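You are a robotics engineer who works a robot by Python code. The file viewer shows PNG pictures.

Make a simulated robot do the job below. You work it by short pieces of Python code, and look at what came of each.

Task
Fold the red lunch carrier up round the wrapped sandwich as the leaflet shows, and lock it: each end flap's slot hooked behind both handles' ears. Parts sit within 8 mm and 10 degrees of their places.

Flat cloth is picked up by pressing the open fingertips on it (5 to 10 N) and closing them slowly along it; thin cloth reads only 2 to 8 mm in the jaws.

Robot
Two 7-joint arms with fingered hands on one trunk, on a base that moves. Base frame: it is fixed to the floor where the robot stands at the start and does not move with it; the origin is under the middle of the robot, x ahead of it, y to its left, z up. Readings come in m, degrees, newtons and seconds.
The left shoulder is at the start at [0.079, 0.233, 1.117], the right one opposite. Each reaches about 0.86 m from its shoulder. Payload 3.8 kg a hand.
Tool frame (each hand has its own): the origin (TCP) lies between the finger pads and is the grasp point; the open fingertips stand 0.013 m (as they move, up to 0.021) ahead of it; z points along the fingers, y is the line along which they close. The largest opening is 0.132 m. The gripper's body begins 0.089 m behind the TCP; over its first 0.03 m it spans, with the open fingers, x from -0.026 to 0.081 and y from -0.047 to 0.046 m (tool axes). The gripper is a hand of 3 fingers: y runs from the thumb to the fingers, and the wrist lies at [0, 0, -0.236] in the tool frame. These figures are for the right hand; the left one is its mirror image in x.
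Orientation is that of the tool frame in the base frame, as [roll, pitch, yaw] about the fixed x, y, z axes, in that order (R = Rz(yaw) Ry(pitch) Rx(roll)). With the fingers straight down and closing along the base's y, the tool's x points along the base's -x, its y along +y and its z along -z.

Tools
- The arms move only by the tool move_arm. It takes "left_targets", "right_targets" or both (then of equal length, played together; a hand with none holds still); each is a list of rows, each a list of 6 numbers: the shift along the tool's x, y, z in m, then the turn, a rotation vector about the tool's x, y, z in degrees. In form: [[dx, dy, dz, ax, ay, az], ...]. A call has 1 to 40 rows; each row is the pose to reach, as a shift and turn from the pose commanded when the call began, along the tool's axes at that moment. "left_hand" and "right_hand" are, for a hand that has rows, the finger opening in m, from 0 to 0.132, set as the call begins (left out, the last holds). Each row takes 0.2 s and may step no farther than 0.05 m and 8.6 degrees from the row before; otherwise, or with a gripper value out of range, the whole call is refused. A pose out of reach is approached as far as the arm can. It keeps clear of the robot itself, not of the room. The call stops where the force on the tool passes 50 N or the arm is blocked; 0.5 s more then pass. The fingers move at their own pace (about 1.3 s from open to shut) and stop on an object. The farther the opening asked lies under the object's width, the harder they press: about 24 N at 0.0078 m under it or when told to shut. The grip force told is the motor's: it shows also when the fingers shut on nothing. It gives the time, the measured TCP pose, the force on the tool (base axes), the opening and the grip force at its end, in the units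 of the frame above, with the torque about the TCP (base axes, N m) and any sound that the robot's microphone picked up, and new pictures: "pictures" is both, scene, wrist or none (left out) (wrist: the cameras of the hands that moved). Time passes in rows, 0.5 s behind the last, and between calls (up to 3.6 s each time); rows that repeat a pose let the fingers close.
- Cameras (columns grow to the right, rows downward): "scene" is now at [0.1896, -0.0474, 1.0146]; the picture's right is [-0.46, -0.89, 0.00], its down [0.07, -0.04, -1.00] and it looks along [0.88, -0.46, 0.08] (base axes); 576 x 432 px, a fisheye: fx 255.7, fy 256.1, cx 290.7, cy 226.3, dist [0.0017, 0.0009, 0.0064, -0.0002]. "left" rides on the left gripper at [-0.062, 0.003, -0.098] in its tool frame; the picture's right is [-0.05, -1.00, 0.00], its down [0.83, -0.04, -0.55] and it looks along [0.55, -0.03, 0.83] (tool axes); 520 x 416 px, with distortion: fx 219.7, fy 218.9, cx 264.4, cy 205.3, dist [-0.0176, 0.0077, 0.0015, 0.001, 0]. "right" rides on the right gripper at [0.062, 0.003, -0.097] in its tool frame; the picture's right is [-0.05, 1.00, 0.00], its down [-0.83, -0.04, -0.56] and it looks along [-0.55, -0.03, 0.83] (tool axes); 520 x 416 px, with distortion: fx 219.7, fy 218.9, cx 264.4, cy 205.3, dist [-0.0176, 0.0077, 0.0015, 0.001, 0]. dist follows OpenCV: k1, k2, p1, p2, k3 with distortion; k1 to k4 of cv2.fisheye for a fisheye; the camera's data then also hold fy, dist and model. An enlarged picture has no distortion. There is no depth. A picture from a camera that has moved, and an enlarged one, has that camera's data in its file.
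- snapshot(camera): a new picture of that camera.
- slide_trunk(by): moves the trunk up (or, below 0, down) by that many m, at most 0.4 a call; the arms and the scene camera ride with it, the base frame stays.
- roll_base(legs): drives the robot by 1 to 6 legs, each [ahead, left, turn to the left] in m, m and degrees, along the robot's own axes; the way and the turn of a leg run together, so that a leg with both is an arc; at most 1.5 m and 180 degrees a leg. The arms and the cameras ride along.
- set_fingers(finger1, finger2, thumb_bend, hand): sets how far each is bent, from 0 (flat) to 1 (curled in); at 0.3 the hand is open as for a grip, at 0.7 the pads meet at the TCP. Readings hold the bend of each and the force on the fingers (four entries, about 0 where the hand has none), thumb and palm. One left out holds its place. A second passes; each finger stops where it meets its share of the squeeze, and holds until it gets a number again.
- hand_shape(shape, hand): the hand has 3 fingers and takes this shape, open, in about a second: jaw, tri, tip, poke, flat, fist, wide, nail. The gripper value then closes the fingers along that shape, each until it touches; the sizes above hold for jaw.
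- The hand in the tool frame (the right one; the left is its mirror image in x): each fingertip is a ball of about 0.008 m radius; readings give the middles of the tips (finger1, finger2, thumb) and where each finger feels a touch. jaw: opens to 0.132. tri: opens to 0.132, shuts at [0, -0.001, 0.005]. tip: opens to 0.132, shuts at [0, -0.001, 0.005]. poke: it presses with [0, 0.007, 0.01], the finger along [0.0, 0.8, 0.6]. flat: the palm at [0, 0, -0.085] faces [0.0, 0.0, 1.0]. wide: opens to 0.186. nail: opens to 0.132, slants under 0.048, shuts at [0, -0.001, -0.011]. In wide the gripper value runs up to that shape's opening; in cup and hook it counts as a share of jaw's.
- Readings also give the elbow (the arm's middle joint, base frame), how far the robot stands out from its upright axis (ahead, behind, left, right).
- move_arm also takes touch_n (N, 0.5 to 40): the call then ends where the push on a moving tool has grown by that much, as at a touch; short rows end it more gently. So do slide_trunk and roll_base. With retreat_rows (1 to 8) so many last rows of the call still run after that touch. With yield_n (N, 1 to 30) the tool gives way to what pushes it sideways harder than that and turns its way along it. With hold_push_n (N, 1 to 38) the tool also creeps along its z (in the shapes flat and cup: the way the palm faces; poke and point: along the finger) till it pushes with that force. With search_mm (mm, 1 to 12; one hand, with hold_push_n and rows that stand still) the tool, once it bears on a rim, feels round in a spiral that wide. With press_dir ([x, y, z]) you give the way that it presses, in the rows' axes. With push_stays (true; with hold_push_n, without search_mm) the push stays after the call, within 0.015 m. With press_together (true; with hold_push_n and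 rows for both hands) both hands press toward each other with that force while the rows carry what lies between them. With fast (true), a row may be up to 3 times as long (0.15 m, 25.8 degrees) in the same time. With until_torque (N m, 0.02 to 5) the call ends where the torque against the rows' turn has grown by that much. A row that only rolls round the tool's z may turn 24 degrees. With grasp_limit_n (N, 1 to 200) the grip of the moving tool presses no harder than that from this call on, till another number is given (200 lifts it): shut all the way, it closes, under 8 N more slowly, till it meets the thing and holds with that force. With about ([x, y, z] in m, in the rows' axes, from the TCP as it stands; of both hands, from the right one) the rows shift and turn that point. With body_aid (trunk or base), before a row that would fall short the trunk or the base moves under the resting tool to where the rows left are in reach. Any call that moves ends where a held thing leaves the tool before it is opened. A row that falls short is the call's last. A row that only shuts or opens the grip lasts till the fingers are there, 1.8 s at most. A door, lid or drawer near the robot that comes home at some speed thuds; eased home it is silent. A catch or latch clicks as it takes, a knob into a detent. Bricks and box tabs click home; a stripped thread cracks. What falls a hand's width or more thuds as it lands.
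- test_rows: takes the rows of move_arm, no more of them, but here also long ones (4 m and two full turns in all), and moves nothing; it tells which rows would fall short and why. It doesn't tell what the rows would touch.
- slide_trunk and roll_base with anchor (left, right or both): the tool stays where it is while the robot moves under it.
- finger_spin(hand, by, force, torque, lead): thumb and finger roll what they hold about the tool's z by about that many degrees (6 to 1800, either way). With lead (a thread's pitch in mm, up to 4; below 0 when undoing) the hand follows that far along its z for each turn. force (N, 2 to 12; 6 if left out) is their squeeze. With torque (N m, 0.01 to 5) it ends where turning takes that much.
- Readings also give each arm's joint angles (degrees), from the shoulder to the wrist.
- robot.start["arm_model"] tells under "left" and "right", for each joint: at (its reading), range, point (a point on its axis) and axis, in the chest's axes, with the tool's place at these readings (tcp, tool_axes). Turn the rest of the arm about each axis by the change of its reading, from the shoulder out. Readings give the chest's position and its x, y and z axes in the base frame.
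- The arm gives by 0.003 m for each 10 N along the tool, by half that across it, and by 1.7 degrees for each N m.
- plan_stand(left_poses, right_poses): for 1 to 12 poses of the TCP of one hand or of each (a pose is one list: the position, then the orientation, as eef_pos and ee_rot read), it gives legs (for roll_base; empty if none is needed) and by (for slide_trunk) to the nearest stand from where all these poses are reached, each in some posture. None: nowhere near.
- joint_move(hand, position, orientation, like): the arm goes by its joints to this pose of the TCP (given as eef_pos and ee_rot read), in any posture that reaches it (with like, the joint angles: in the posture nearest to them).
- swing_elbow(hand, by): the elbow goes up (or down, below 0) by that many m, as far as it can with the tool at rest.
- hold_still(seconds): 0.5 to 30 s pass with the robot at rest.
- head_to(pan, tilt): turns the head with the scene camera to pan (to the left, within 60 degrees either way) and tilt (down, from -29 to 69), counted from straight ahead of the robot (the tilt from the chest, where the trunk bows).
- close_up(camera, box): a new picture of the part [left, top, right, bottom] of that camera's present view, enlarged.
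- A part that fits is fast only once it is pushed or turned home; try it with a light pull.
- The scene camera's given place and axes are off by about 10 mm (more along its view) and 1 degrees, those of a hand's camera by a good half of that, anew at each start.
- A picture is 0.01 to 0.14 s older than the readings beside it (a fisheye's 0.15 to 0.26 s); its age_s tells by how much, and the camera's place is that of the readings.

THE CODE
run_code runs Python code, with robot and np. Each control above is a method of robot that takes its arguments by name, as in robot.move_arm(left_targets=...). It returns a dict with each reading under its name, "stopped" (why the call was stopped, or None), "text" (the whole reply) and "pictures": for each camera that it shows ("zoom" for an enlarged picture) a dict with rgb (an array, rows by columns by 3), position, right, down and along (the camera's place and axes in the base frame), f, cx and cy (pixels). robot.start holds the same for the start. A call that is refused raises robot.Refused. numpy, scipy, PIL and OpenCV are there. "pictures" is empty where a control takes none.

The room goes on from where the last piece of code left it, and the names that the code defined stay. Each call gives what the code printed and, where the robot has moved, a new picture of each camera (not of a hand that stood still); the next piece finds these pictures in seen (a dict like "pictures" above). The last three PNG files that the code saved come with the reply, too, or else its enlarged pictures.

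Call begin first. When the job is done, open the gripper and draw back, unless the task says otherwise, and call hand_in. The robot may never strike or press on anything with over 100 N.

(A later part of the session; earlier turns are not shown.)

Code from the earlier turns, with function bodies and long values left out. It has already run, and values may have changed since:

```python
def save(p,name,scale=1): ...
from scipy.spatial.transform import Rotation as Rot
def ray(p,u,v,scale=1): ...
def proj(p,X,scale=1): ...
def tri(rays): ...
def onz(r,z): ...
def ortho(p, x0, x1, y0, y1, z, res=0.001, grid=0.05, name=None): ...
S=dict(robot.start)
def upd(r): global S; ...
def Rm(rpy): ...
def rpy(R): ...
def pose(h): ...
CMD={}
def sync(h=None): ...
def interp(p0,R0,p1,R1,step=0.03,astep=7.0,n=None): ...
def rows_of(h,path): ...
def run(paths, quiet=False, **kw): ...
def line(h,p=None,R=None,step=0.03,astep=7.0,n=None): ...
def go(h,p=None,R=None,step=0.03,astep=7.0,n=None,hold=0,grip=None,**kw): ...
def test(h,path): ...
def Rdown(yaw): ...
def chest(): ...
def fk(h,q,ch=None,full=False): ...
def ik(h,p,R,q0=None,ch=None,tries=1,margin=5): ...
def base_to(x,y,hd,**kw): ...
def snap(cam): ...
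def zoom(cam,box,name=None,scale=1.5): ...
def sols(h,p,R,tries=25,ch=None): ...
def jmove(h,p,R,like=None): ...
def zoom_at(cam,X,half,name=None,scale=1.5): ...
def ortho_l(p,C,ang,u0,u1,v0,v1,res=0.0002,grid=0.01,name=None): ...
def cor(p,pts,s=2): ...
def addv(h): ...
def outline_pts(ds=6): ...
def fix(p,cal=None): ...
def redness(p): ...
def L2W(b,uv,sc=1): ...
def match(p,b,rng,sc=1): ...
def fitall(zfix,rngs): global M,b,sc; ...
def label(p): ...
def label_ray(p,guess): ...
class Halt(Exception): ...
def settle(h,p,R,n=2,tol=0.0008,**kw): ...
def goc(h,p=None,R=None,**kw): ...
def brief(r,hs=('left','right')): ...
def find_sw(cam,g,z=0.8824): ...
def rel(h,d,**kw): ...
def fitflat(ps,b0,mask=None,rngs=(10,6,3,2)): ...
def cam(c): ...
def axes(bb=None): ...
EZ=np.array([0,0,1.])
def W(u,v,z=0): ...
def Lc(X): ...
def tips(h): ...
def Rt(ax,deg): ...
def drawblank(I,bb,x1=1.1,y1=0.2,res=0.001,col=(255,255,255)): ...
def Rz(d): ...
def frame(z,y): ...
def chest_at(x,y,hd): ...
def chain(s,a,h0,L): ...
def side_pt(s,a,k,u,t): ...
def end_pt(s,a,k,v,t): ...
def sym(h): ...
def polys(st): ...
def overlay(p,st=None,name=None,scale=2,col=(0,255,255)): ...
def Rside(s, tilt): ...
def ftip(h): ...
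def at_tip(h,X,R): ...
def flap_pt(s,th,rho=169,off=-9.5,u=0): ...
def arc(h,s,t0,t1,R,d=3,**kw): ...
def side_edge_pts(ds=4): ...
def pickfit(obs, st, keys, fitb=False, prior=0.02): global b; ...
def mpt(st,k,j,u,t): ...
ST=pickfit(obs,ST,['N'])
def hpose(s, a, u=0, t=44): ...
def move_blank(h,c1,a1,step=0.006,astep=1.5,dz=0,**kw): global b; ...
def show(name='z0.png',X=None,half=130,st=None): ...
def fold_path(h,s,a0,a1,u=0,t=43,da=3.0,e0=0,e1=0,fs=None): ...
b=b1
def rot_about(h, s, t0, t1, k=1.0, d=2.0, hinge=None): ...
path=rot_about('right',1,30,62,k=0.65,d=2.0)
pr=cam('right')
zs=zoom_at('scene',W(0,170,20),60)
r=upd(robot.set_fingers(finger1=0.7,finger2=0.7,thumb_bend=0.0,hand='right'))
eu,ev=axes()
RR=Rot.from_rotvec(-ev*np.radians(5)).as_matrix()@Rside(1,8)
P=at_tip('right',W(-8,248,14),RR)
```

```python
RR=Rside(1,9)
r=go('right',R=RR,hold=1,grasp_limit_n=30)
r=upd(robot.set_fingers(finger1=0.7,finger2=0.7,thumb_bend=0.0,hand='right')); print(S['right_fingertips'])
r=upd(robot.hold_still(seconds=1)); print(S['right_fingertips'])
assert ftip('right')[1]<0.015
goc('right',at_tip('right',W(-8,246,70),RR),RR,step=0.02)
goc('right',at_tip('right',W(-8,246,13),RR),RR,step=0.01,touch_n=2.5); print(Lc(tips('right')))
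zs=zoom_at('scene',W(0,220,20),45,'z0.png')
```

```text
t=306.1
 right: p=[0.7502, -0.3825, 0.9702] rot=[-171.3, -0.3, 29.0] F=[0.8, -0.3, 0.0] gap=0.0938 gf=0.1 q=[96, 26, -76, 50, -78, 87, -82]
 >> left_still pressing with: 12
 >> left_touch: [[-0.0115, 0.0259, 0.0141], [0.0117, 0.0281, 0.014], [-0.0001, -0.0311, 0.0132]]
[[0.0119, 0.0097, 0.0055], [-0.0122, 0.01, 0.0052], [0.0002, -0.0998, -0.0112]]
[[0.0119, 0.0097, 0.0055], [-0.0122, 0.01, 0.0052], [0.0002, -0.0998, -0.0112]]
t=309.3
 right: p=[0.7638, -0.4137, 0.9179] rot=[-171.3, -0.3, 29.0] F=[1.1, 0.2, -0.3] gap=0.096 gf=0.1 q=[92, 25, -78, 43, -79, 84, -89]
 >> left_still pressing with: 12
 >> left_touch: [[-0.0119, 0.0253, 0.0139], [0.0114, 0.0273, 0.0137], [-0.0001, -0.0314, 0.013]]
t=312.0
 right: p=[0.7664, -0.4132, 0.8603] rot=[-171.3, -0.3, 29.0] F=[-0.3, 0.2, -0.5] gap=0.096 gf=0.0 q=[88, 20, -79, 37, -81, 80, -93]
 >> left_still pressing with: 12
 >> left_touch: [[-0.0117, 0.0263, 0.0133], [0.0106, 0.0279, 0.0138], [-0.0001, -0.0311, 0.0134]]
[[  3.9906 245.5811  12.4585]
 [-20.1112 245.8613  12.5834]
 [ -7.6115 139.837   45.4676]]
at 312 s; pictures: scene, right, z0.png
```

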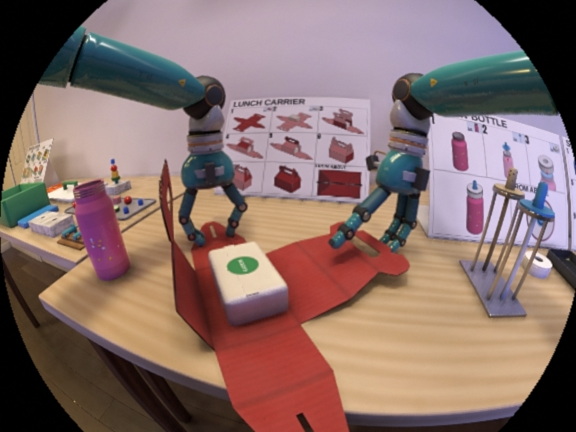

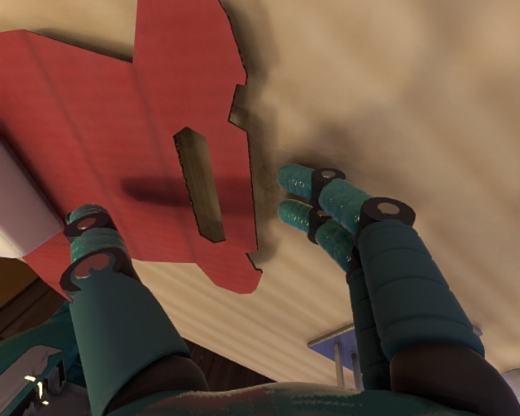

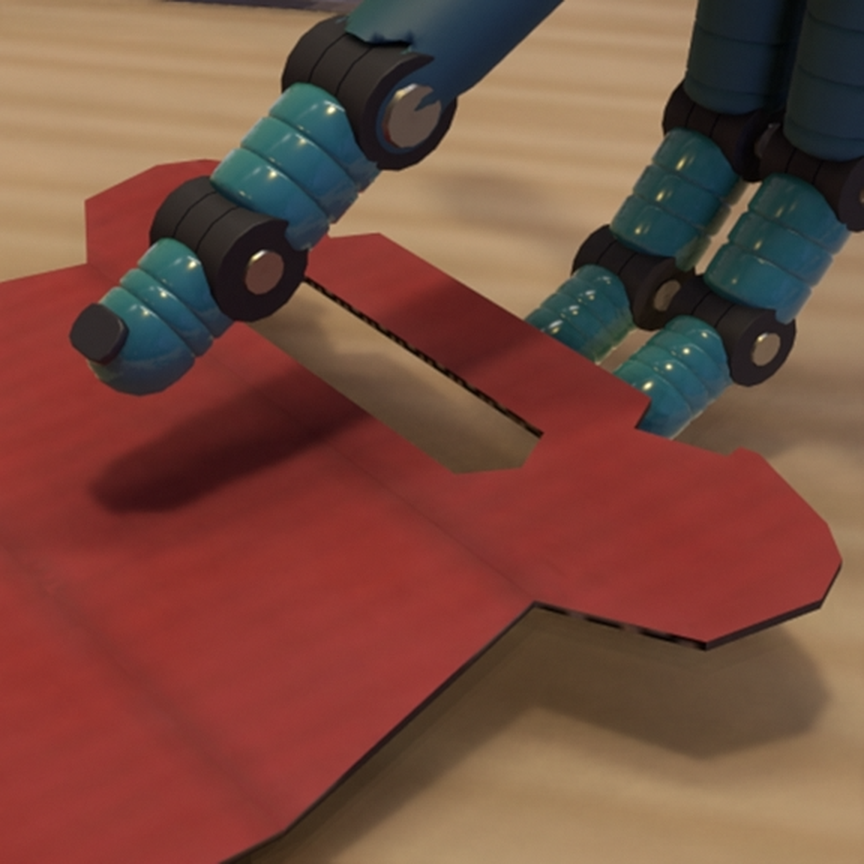

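```python
goc('right',at_tip('right',W(-8,219,13),RR),RR,step=0.007,touch_n=3)
path=arc('right',1,8,104,RR,u=-8)
test('right',path)
r=run({'right':path}); print(Lc(tips('right')),S['right_finger forces'])
ST['F']=[100,7,2]
zs=show('z0.png',X=W(-30,0,70))
overlay(cam('left'),name='z1.png',scale=2)
```

```text
t=313.6
 right: p=[0.7534, -0.3908, 0.8606] rot=[-171.3, -0.4, 29.0] F=[0.3, 0.6, -0.5] gap=0.096 gf=0.0 q=[88, 21, -79, 44, -81, 78, -87]
 >> left_still pressing with: 12
 >> left_touch: [[-0.0116, 0.0257, 0.0138], [0.0107, 0.0279, 0.0144], [-0.0004, -0.0308, 0.0125]]
every row is in reach
right fingertips at the last pose, as now bent (base frame): [[0.67, -0.216, 1.007], [0.649, -0.228, 1.008], [0.608, -0.131, 1.042]]
t=320.5
 right: p=[0.6547, -0.2168, 1.0132] rot=[-171.3, -0.3, 29.0] F=[1.1, -0.2, 0.2] gap=0.095 gf=0.3 q=[104, 16, -74, 64, -76, 86, -56]
 >> left_still pressing with: 12
 >> left_touch: [[-0.0124, 0.0262, 0.0135], [0.0113, 0.0276, 0.0137], [0.0006, -0.0311, 0.0125]]
 >> right_touch: [[0.0123, 0.0022, 0.0088], -, -]
[[  1.8883  18.7789 166.2995]
 [-21.5147  20.3157 166.0338]
 [ -9.5148 -85.2459 198.642 ]] [0.7, 0.0, 0.0, 0.0, 0.0, 0.0]
at 320 s; pictures: scene, right, z0.png, z1.png
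```

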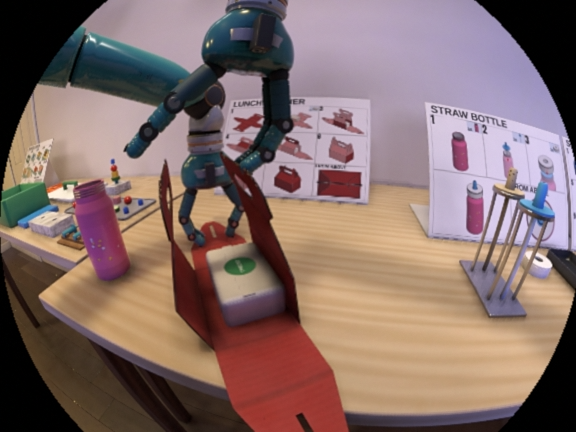

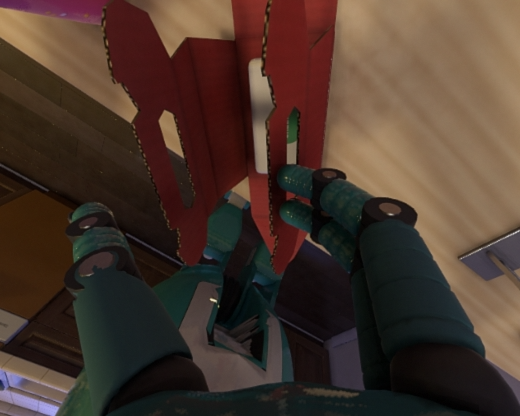

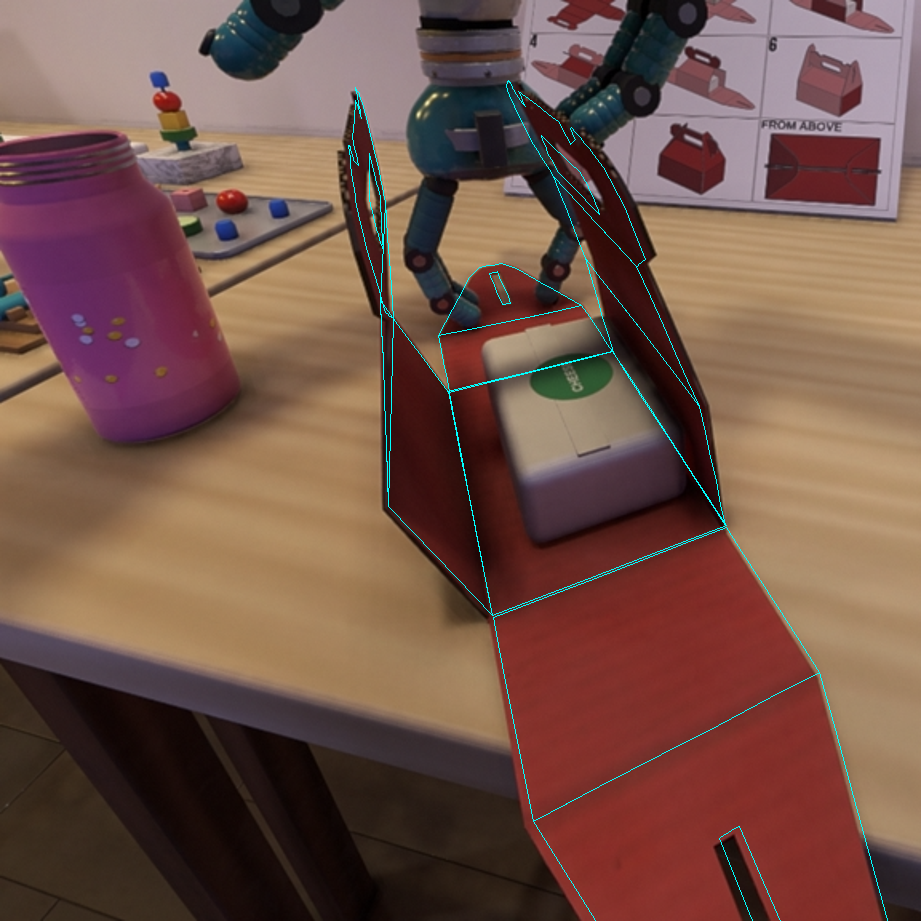

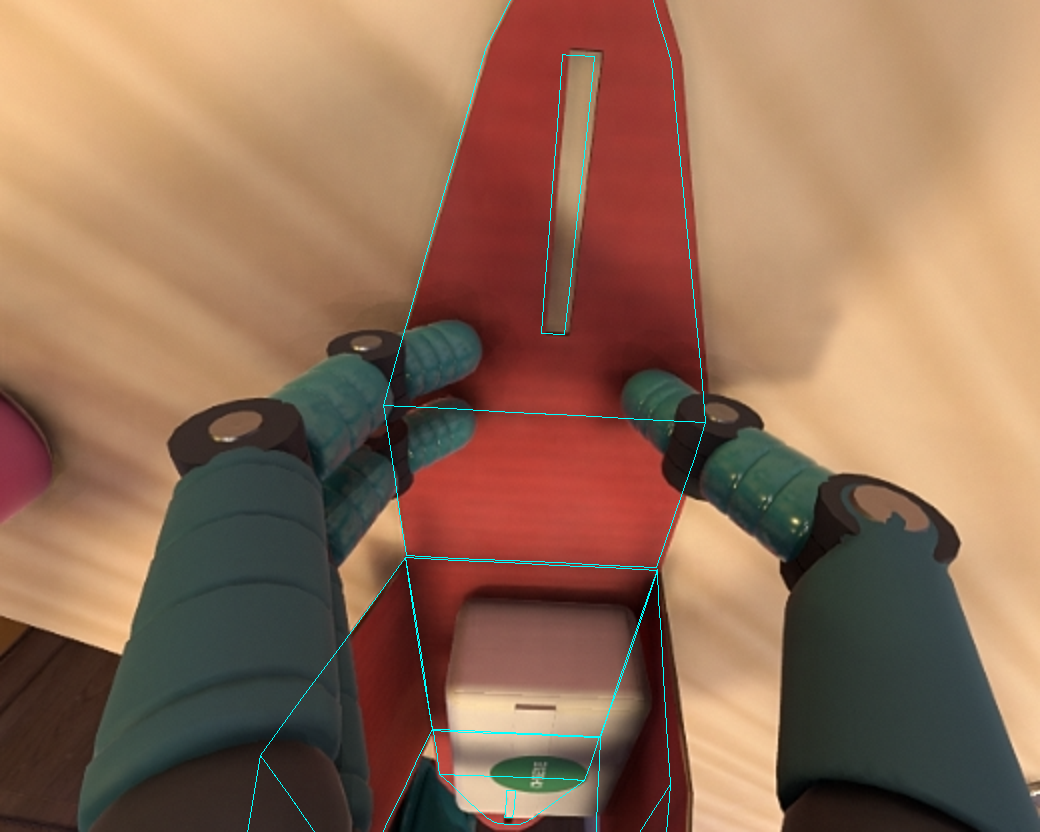

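```python
endmask=lambda P:(abs(P[:,1])<0.051)&(abs(P[:,0])>0.085)
def sw_now():
    zs=zoom_at('scene',W(0,0,43),50); pl=cam('left')
    out=[]
    for p in (zs,pl):
        try: out.append(Lc(onz(label_ray(p,W(0,0,43))[0],0.884)).round(1))
        except Exception as e: out.append(None)
    return out
b=fitflat([cam('scene'),cam('left')],b,mask=endmask,rngs=(5,3,2))
print(sw_now())
th=104
for t1 in (108,112,115,118):
    r=run({'right':arc('right',1,th,t1,RR,u=-8,d=1.5)},quiet=True); th=t1
    s=sw_now(); print(t1,s,S['right_finger forces'][:2])
    if r['stopped'] or s[0] is None or s[0][1]<1.5: break
zs=show('z0.png',X=W(-30,0,70))
```

```text
blank [ 0.6582 -0.2015  0.841 ] -61.41 n 104 med 0.3
[array([ 3.8,  7.1, 43. ]), array([-0.4,  8.3, 43. ])]
108 [array([-1. ,  3.6, 43. ]), array([-1.9,  3.5, 43. ])] [0.0, 0.6]
112 [array([-10.7,  -0.2,  43. ]), array([-4.2, -5.5, 43. ])] [0.3, 0.3]
at 323 s; pictures: scene, right, z0.png
```

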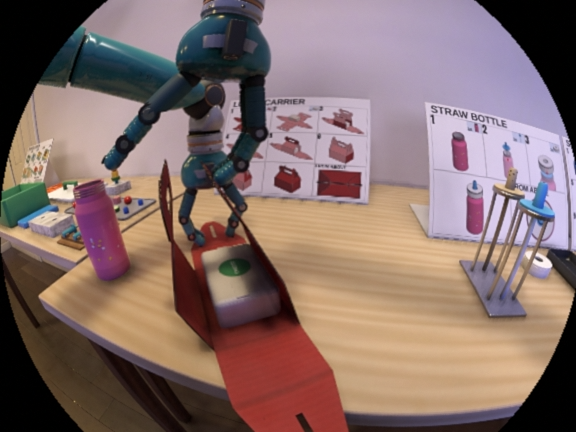

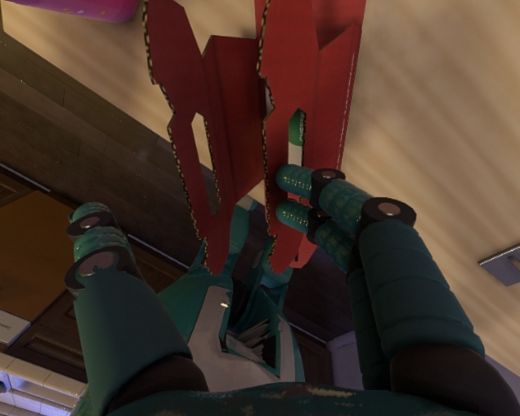

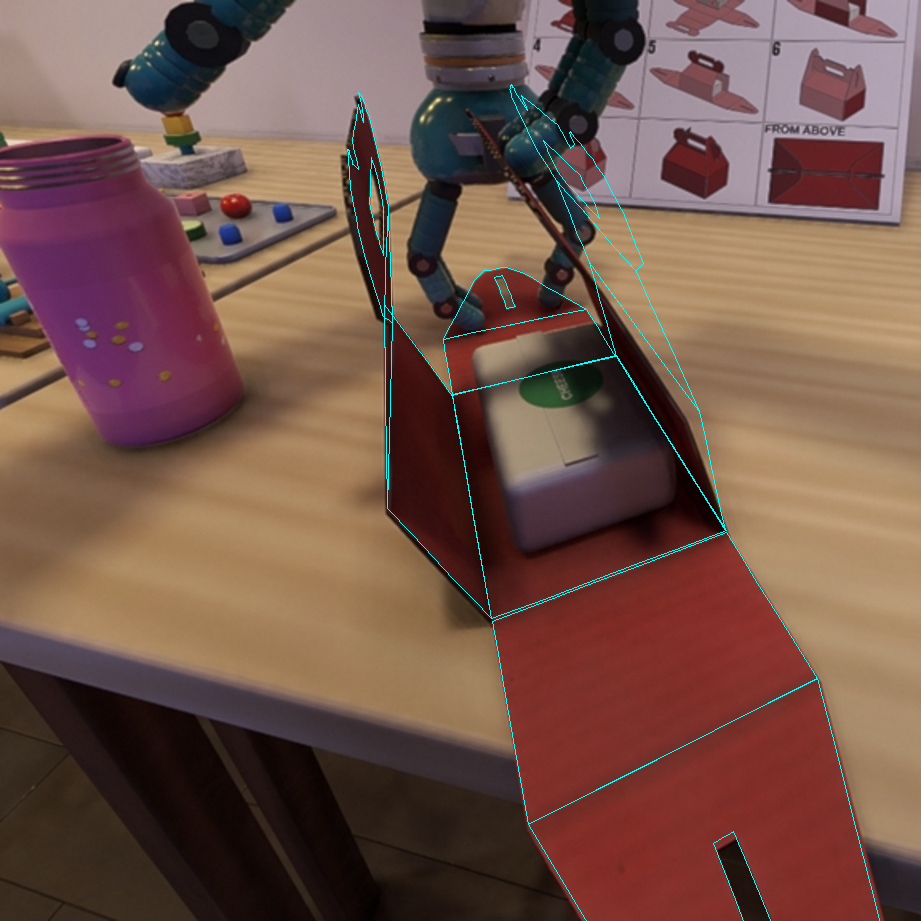

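```python
r=run({'right':arc('right',1,112,62,RR,u=-8)})
SWP=[0,0]
_polys=polys
def polys(st):
    out=_polys(st)
    if st.get('S') is not None:
        u,v=st['S']
        out.append([np.array([u+20*np.cos(t),v+20*np.sin(t),43]) for t in np.linspace(0,2*np.pi,16,endpoint=False)])
        out.append([np.array([u+a,v+c,40.]) for a,c in ((57,35),(-57,35),(-57,-35),(57,-35))])
    return out
ST['S']=[0,0]; ST['F']=[70,2,0]
print(sw_now())
zs=show('z0.png',X=W(-30,0,70))
overlay(zoom_at('left',W(0,0,30),70),name='z1.png',scale=1.6)
```

```text
t=326.5
 right: p=[0.7129, -0.3218, 0.9903] rot=[-171.2, -0.2, 29.0] F=[0.8, -0.5, 0.5] gap=0.0955 gf=0.2 q=[99, 25, -75, 60, -78, 87, -70]
 >> left_still pressing with: 12
 >> left_touch: [[-0.0128, 0.0258, 0.0147], [0.011, 0.0282, 0.0139], [-0.0001, -0.0312, 0.0128]]
[array([-1.1, -0.1, 43. ]), array([-0.1,  1.5, 43. ])]
at 327 s; pictures: scene, right, z0.png, z1.png
```

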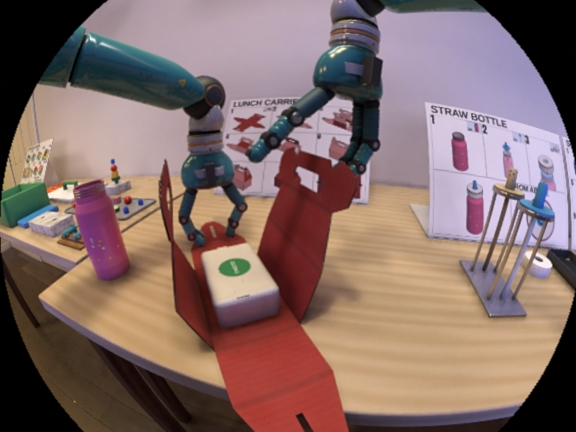

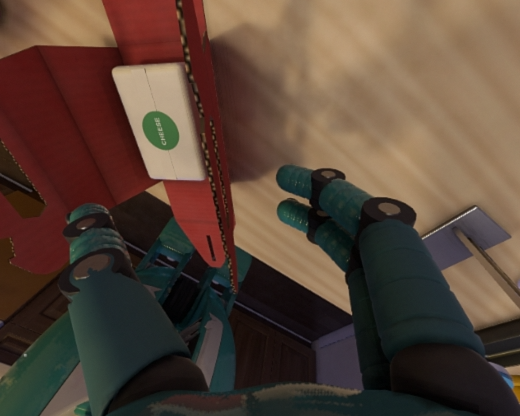

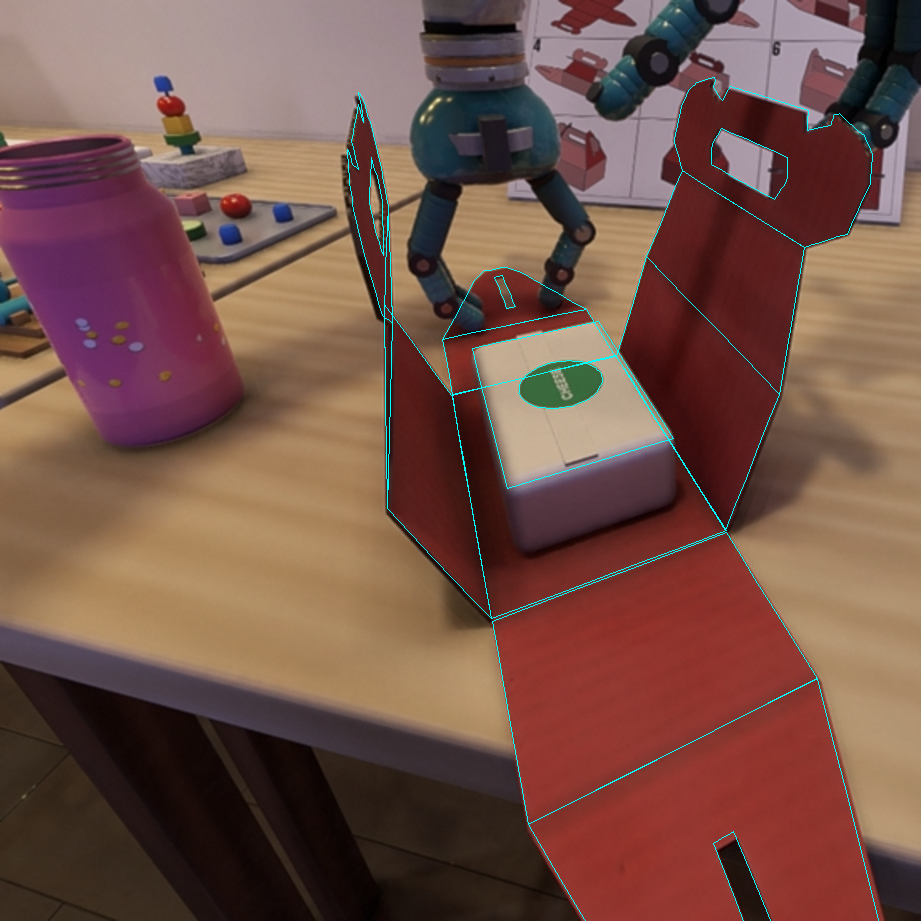

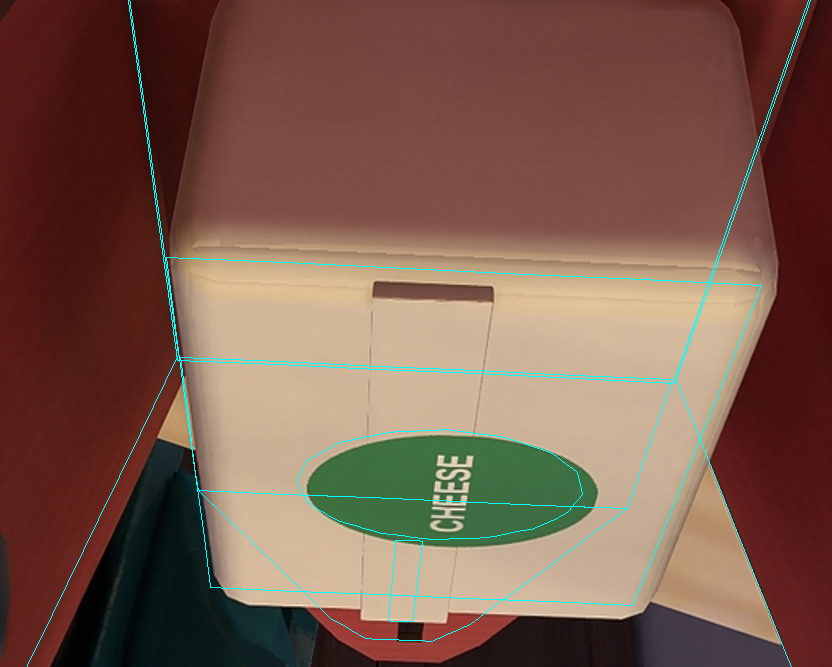

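```python
sync('left'); rel('left',[0,0,0.03],step=0.01)
goc('left',W(175,0,230),step=0.025)
goc('left',[0.64,0.08,1.16])
goc('right',at_tip('right',W(-5,140,175),RR),RR,step=0.012)
P,R=hpose(1,ST['F'],t=100); goc('right',P,R,step=0.015,astep=4)
r=upd(robot.hand_shape(shape='jaw',hand='right'))
goc('right',grip=0.04,hold=5)
b=fitflat([cam('scene'),cam('left'),cam('right')],b,mask=endmask,rngs=(5,3,2))
P,R=hpose(1,ST['F'],t=43)
goc('right',P,R,step=0.012,touch_n=3); settle('right',P,R)
overlay(cam('right'),name='z0.png',scale=1.6)
```

```text
t=328.7
 left: p=[0.7973, -0.1206, 0.8763] rot=[178.9, 0.1, -150.9] F=[-0.1, -0.2, -0.1] gap=0.0427 gf=0.1 q=[92, 44, -97, 60, -74, 71, -24]
t=331.3
 left: p=[0.8124, -0.1199, 1.0621] rot=[178.9, 0.1, -151.0] F=[-0.5, 1.0, 0.2] gap=0.0428 gf=0.1 q=[106, 47, -92, 52, -70, 91, -29]
t=334.7
 left: p=[0.6395, 0.0783, 1.1544] rot=[178.9, 0.1, -151.0] F=[0.2, 0.0, 0.0] gap=0.0428 gf=0.0 q=[114, 93, -90, 96, -68, 101, -29]
t=335.6
 right: p=[0.7165, -0.319, 1.0219] rot=[-171.2, -0.2, 29.0] F=[-0.1, -1.0, -0.9] gap=0.0946 gf=0.0 q=[101, 25, -74, 58, -76, 90, -71]
t=336.7
 right: p=[0.7157, -0.308, 1.0563] rot=[-162.0, -0.4, 28.5] F=[0.8, 0.2, -0.6] gap=0.0946 gf=0.0 q=[102, 24, -69, 52, -70, 92, -74]
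t=340.8
 right: p=[0.7158, -0.3083, 1.0562] rot=[-162.0, -0.4, 28.5] F=[-0.9, 0.1, -0.7] gap=0.0399 gf=0.1 q=[102, 24, -69, 52, -70, 92, -74]
 >> left_mean force: [0.15, -0.09, -0.03]
 >> right_mean force: [-0.1, -0.03, 0.0]
blank [ 0.6561 -0.2021  0.841 ] -61.37 n 188 med 0.32
t=344.0
 right: p=[0.7072, -0.2949, 1.004] rot=[-162.0, -0.4, 28.5] F=[0.3, 0.0, -0.3] gap=0.0399 gf=0.1 q=[97, 23, -71, 56, -73, 87, -72]
settled right [-0.4869  0.15    0.0638]
at 345 s; pictures: scene, right, left, z0.png
```

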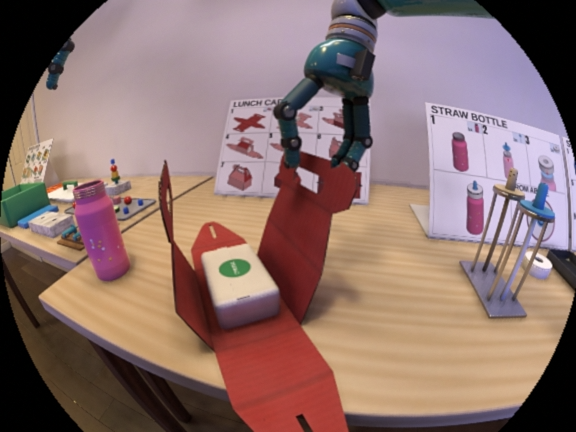

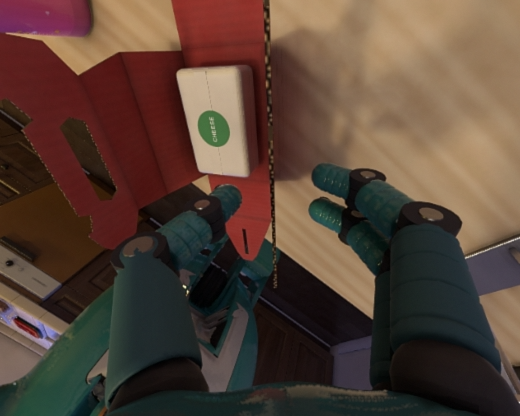

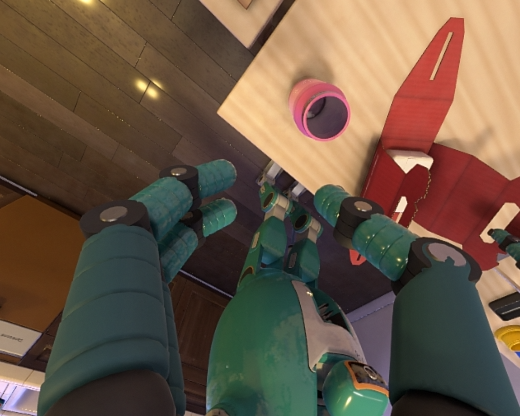

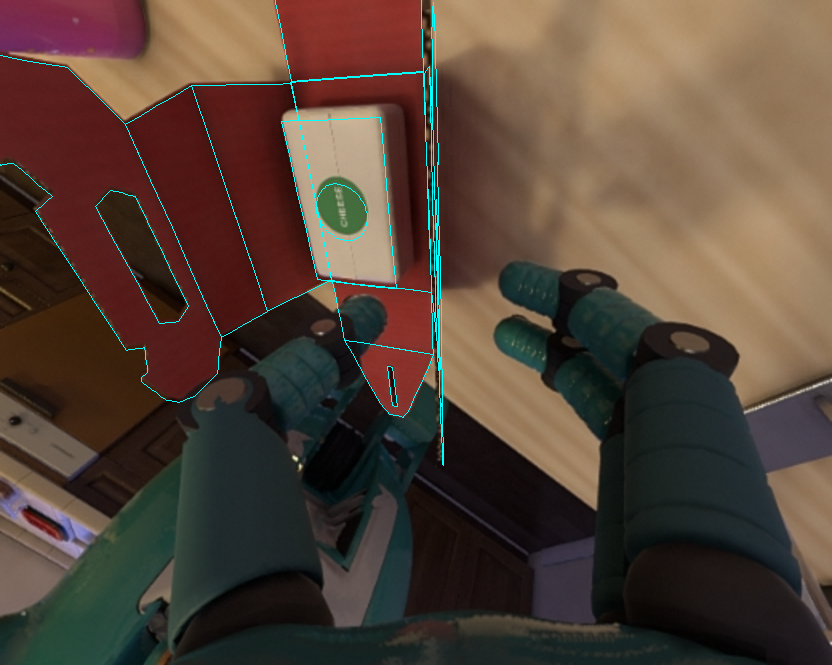

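```python
r=go('right',hold=4,grip=0.0,grasp_limit_n=30)
path=fold_path('right',1,ST['F'],[79,24,4],e1=14)
test('right',path)
r=run({'right':path})
ST['F']=[79,24,4]
b=fitflat([cam('scene'),cam('left')],b,mask=endmask,rngs=(6,3,2))
zs=show()
```

```text
t=347.8
 right: p=[0.7061, -0.2947, 1.0036] rot=[-162.3, 0.3, 29.0] F=[-0.7, 0.4, -0.9] gap=0.0003 gf=24.0 q=[97, 23, -71, 56, -72, 88, -73]
 >> left_mean force: [0.0, -0.01, -0.04]
 >> right_mean force: [-0.06, -0.12, -0.02]
 >> right_touch: [[0.0123, -0.0017, 0.0042], [-0.0116, -0.0011, 0.0053], [-0.0002, -0.0037, 0.0031]]
every row is in reach
right fingertips at the last pose, as now bent (base frame): [[0.687, -0.235, 1.008], [0.666, -0.247, 1.007], [0.671, -0.231, 1.002]]
t=351.7
 right: p=[0.6738, -0.2363, 1.0081] rot=[149.2, -0.4, 28.7] F=[-1.2, 0.1, 1.1] gap=0.0004 gf=24.4 q=[115, -1, -90, 54, -91, 99, -49]
 >> right_touch: [[0.0121, 0.0006, 0.0031], [-0.0123, 0.0008, 0.0046], [0.0004, -0.0018, 0.0033]]
blank [ 0.6598 -0.2064  0.841 ] -61.39 n 152 med 0.28
at 352 s; pictures: scene, right, z0.png
```

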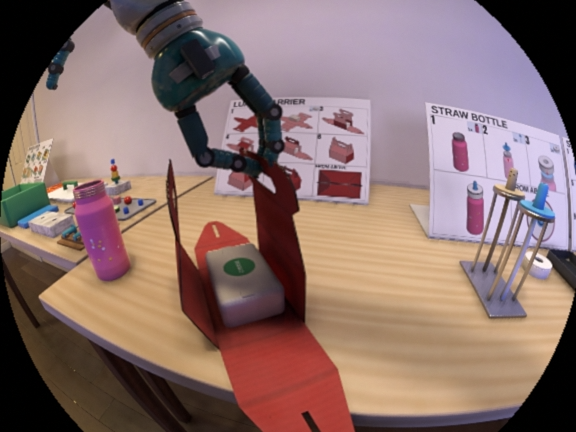

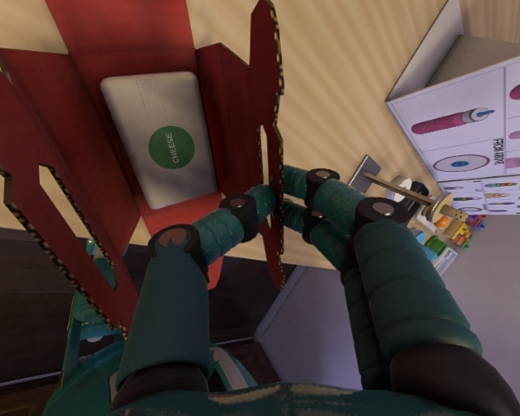

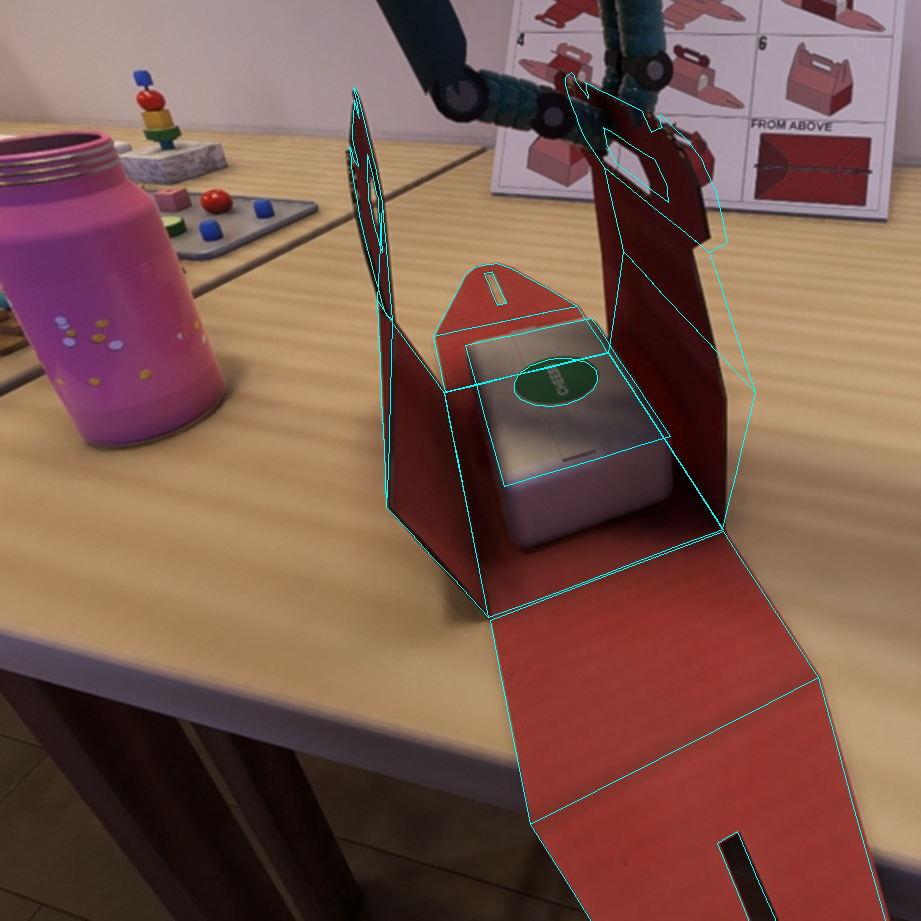

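```python
print(Lc(pose('right')[0]),side_pt(1,[89,13,0],2,0,43))
P,R=hpose(1,[78,38,0],t=43); R=Rside(1,90-121)
goc('right',P,R,step=0.003); print(Lc(pose('right')[0]),side_pt(1,[78,38,0],2,0,43))
ST['F']=[78,38,0]; zs=show('z0.png')
P,R=hpose(1,[73,55,0],t=43); R=Rside(1,90-121)
goc('right',P,R,step=0.003); print(Lc(pose('right')[0]),side_pt(1,[73,55,0],2,0,43))
ST['F']=[73,55,0]; zs=show('z1.png')
```

```text
[ -1.9994  32.9671 167.1   ] [  0.      30.0147 169.0104]
t=353.0
 right: p=[0.6675, -0.2236, 1.0056] rot=[148.7, -0.2, 28.7] F=[-2.7, -0.5, 7.0] gap=0.0004 gf=24.5 q=[115, -4, -91, 51, -91, 99, -50]
 >> right_touch: [[0.0119, 0.0, 0.0038], [-0.0121, -0.0003, 0.0037], [0.0003, -0.0024, 0.0033]]
[ -1.4487  18.8011 164.6   ] [  0.      19.84   159.3973]
t=354.5
 right: p=[0.662, -0.2155, 0.9909] rot=[148.6, -0.2, 28.7] F=[-2.3, -1.0, 4.2] gap=0.0002 gf=23.8 q=[115, -6, -91, 49, -91, 99, -49]
 >> right_touch: [[0.0119, 0.0002, 0.0056], [-0.0117, -0.0001, 0.0057], [0.0003, -0.0038, 0.0019]]
[ -2.3984   9.0565 149.9   ] [  0.       7.6685 146.5684]
at 355 s; pictures: scene, right, z0.png, z1.png
```

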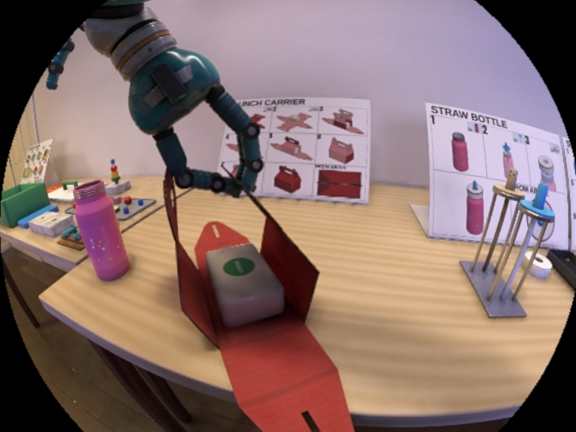

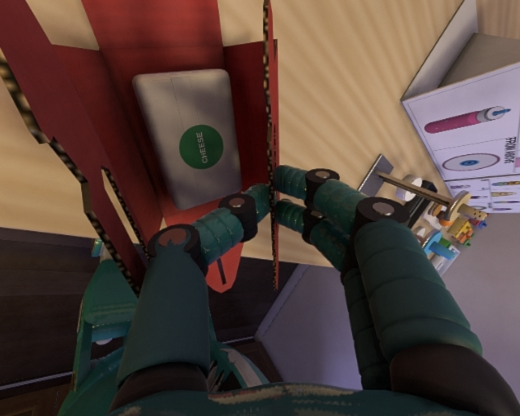

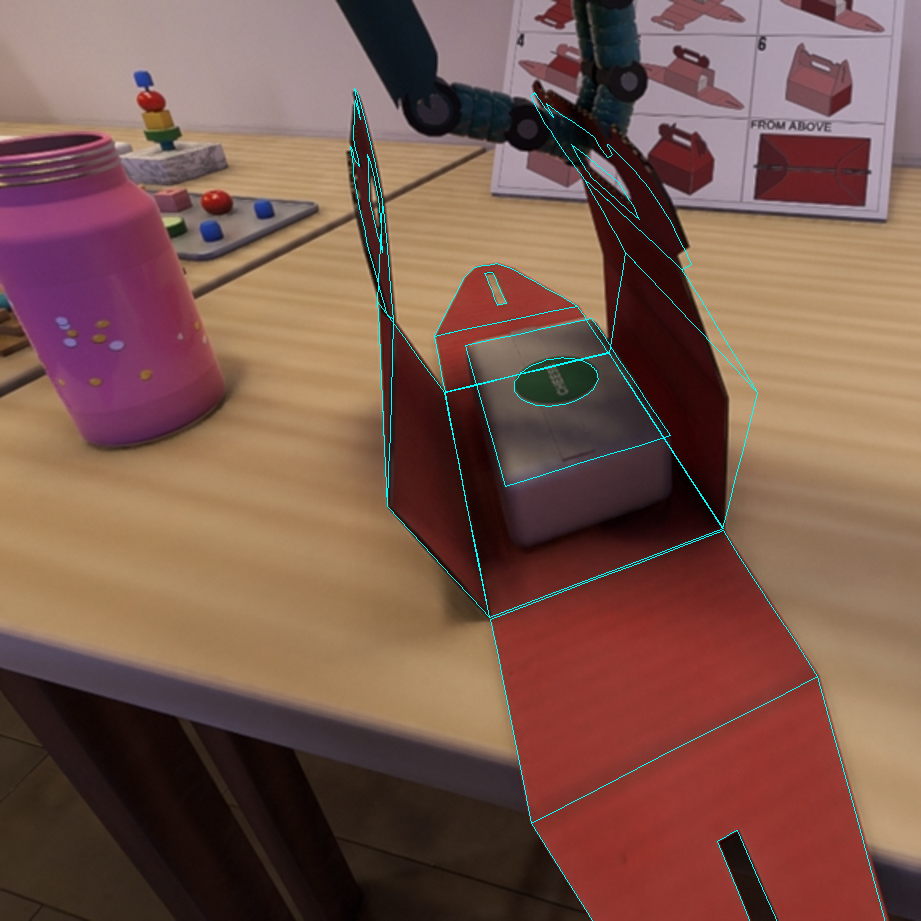

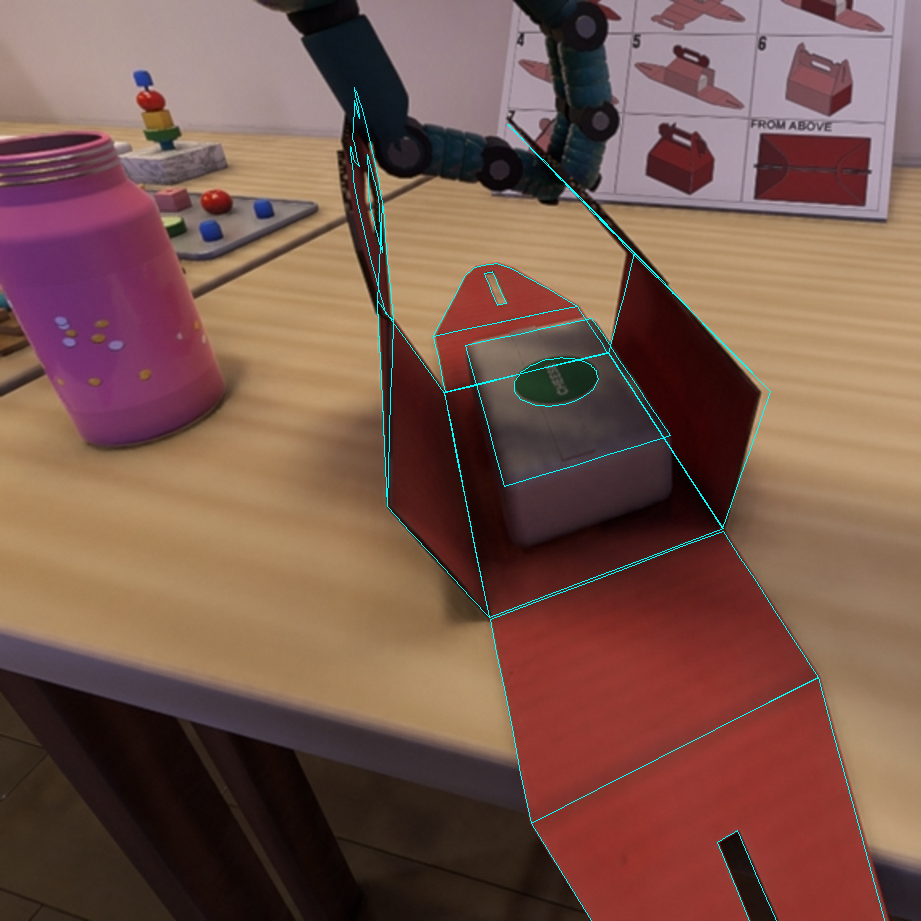

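```python
P,R=hpose(1,[69,60,0],t=43); R=Rside(1,90-119)
goc('right',P,R,step=0.003)
r=run({'right':fold_path('right',1,[69,60,0],[70,27,0],t=45,e0=-10,e1=0)})
r=go('right',hold=4,grip=0.05)
P,R=hpose(1,[70,27,0],t=105); goc('right',P,R,step=0.015)
pr=cam('right'); ps=cam('scene'); pl=cam('left')
b=fitflat([ps,pr,pl],b,mask=endmask,rngs=(5,3,2))
ST['F']=[70,27,0]; zs=show('z0.png')
```

```text
t=355.4
 right: p=[0.6648, -0.2168, 0.9886] rot=[150.8, -0.1, 28.7] F=[-1.2, 0.1, 3.6] gap=0.0002 gf=23.7 q=[114, -5, -90, 50, -91, 98, -49]
 >> right_touch: [[0.012, -0.0011, 0.0054], [-0.0104, 0.0009, 0.0045], [-0.0004, -0.0033, 0.0022]]
t=358.1
 right: p=[0.6902, -0.2608, 1.0103] rot=[173.0, -0.2, 28.6] F=[1.1, -0.7, -0.1] gap=0.0001 gf=24.3 q=[108, 14, -81, 61, -84, 91, -56]
 >> right_touch: [[0.0115, -0.0008, 0.0044], [-0.0116, -0.0013, 0.0041], [0.0004, -0.0034, 0.0034]]
t=360.3
 right: p=[0.6902, -0.2606, 1.0104] rot=[173.0, -0.2, 28.6] F=[-0.1, 0.5, -0.9] gap=0.0503 gf=0.0 q=[108, 14, -81, 61, -84, 91, -56]
 >> left_mean force: [-0.08, 0.03, 0.13]
 >> right_mean force: [-0.17, -0.11, -0.45]
t=361.9
 right: p=[0.6853, -0.2559, 1.0707] rot=[173.0, -0.2, 28.6] F=[-0.2, 1.3, 0.1] gap=0.0503 gf=0.0 q=[113, 14, -78, 58, -80, 96, -58]
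blank [ 0.6616 -0.2065  0.841 ] -61.56 n 198 med 0.29
at 362 s; pictures: scene, right, z0.png
```

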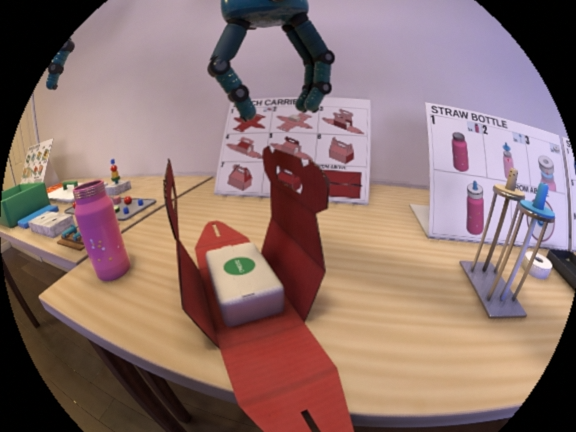

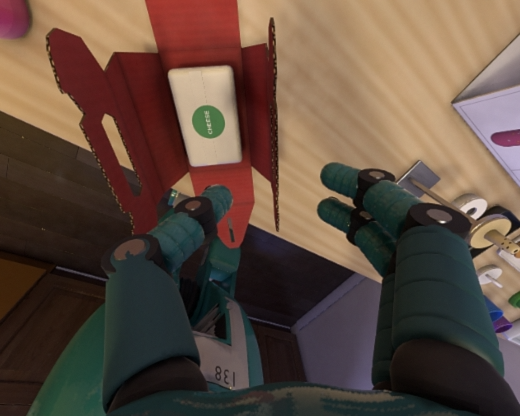

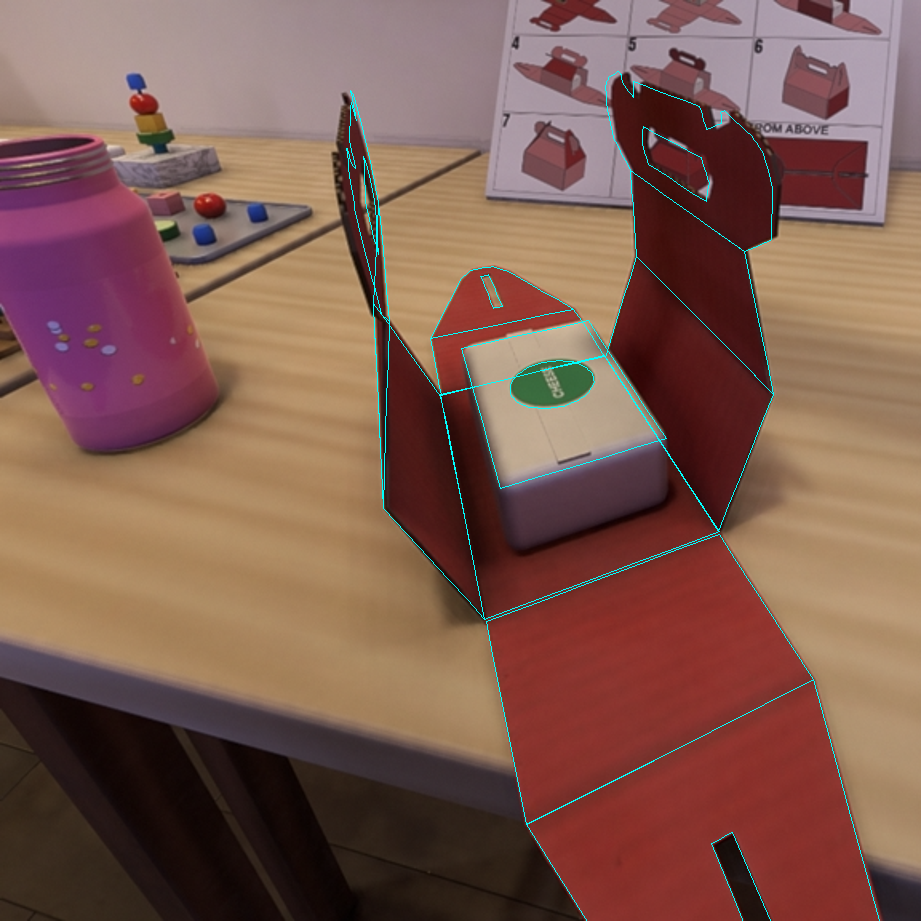

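```python
ST['F']=[70,27,-4]; ST['N']=[71,32,-15]
def Rpush(s,pitch):
    # tool pointing at end s from outside, pitched down; camera on top
    eu,ev=axes(); t=np.radians(pitch); z=-s*eu*np.cos(t)-EZ*np.sin(t); return frame(z,-s*ev)
def push_pose(s,a,r=50,pitch=0,v=0,off=9.5):
    P,D=chain(s,a,79.5,[70.5,103]); d=D[1]; n=np.array([-d[1],d[0]])*s   # inward normal
    x=P[1]+r*d-off*n; R=Rpush(s,pitch)
    return W(x[0],v,x[1])-R[:,2]*0.0045,R
for bs in [(0.15,-0.10,-20),(0.15,-0.12,-10),(0.12,-0.15,-10),(0.16,-0.12,0)]:
    ch=chest_at(*bs); print(bs)
    e,q=ik('left',W(53,0,130),Rside(-1,0),ch=ch)[0]; print('  L',round(e,2),q.round(0))
    q=[60,50,-70,100,-90,50,-60]
    for a,pt in (([90,27],27),([85,16],10),([60,15],0),([30,12],0),([-5,0],0)):
        P,R=push_pose(-1,a,55,pt); e,q=ik('right',P,R,q0=q,ch=ch)[0]; print('  R',a,round(e,2),q.round(0),fk('right',q,ch,True)[2][3].round(2))
```

```text
(0.15, -0.1, -20)
  L 0.0 [102.  40. -93.  69. -73.  79.   6.]
  R [90, 27] 0.0 [  48.   43.  -51.  122. -151.   48.  -54.] [ 0.23 -0.56  1.02]
  R [85, 16] 0.0 [  26.   37.  -39.  122. -159.   30.  -69.] [ 0.14 -0.53  0.94]
  R [60, 15] 0.0 [  13.   40.  -36.  123. -159.   10.  -76.] [ 0.06 -0.53  0.93]
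  R [30, 12] 0.0 [   5.   45.  -37.  120. -159.   -2.  -78.] [ 0.02 -0.54  0.94]
  R [-5, 0] 0.0 [   5.   44.  -44.  105. -159.  -18.  -82.] [ 0.02 -0.53  0.93]
(0.15, -0.12, -10)
  L 0.0 [104.  26. -92.  56. -72.  81.  -3.]
  R [90, 27] 0.0 [  40.   48.  -45.  130. -159.   54.  -47.] [ 0.27 -0.59  1.01]
  R [85, 16] 0.0 [  11.   29.  -25.  129. -159.   37.  -81.] [ 0.14 -0.51  0.9 ]
  R [60, 15] 0.0 [  -1.   34.  -25.  129. -159.   14.  -84.] [ 0.07 -0.52  0.91]
  R [30, 12] 0.0 [ -10.   40.  -27.  126. -159.   -0.  -85.] [ 0.02 -0.54  0.93]
  R [-5, 0] 0.0 [  -9.   40.  -34.  110. -159.  -16.  -88.] [ 0.02 -0.54  0.93]
(0.12, -0.15, -10)
  L 0.0 [102.  27. -92.  50. -72.  82. -10.]
  R [90, 27] 0.0 [  42.   39.  -44.  123. -159.   57.  -52.] [ 0.26 -0.58  0.99]
  R [85, 16] 0.0 [  14.   19.  -24.  124. -159.   41.  -88.] [ 0.14 -0.48  0.88]
  R [60, 15] 0.0 [   3.   26.  -26.  125. -157.   18.  -90.] [ 0.07 -0.52  0.89]
  R [30, 12] 0.0 [  -5.   33.  -29.  123. -157.    5.  -91.] [ 0.02 -0.54  0.91]
  R [-5, 0] 0.0 [  -5.   34.  -35.  108. -159.  -12.  -91.] [ 0.01 -0.55  0.91]
(0.16, -0.12, 0)
  L 0.0 [106.   9. -91.  38. -71.  84. -13.]
  R [90, 27] 0.0 [  17.   38.  -22.  139. -159.   65.  -64.] [ 0.25 -0.54  0.93]
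  R [85, 16] 0.0 [  -3.   25.  -14.  137. -159.   39.  -87.] [ 0.14 -0.49  0.89]
  R [60, 15] 0.0 [ -16.   31.  -16.  135. -158.   12.  -89.] [ 0.06 -0.52  0.92]
  R [30, 12] 0.0 [ -25.   37.  -18.  130. -159.   -4.  -89.] [ 0.02 -0.54  0.95]
  R [-5, 0] 0.0 [ -23.   37.  -25.  114. -159.  -20.  -92.] [ 0.03 -0.54  0.95]
at 362 s; pictures: none, as the robot has not moved
```

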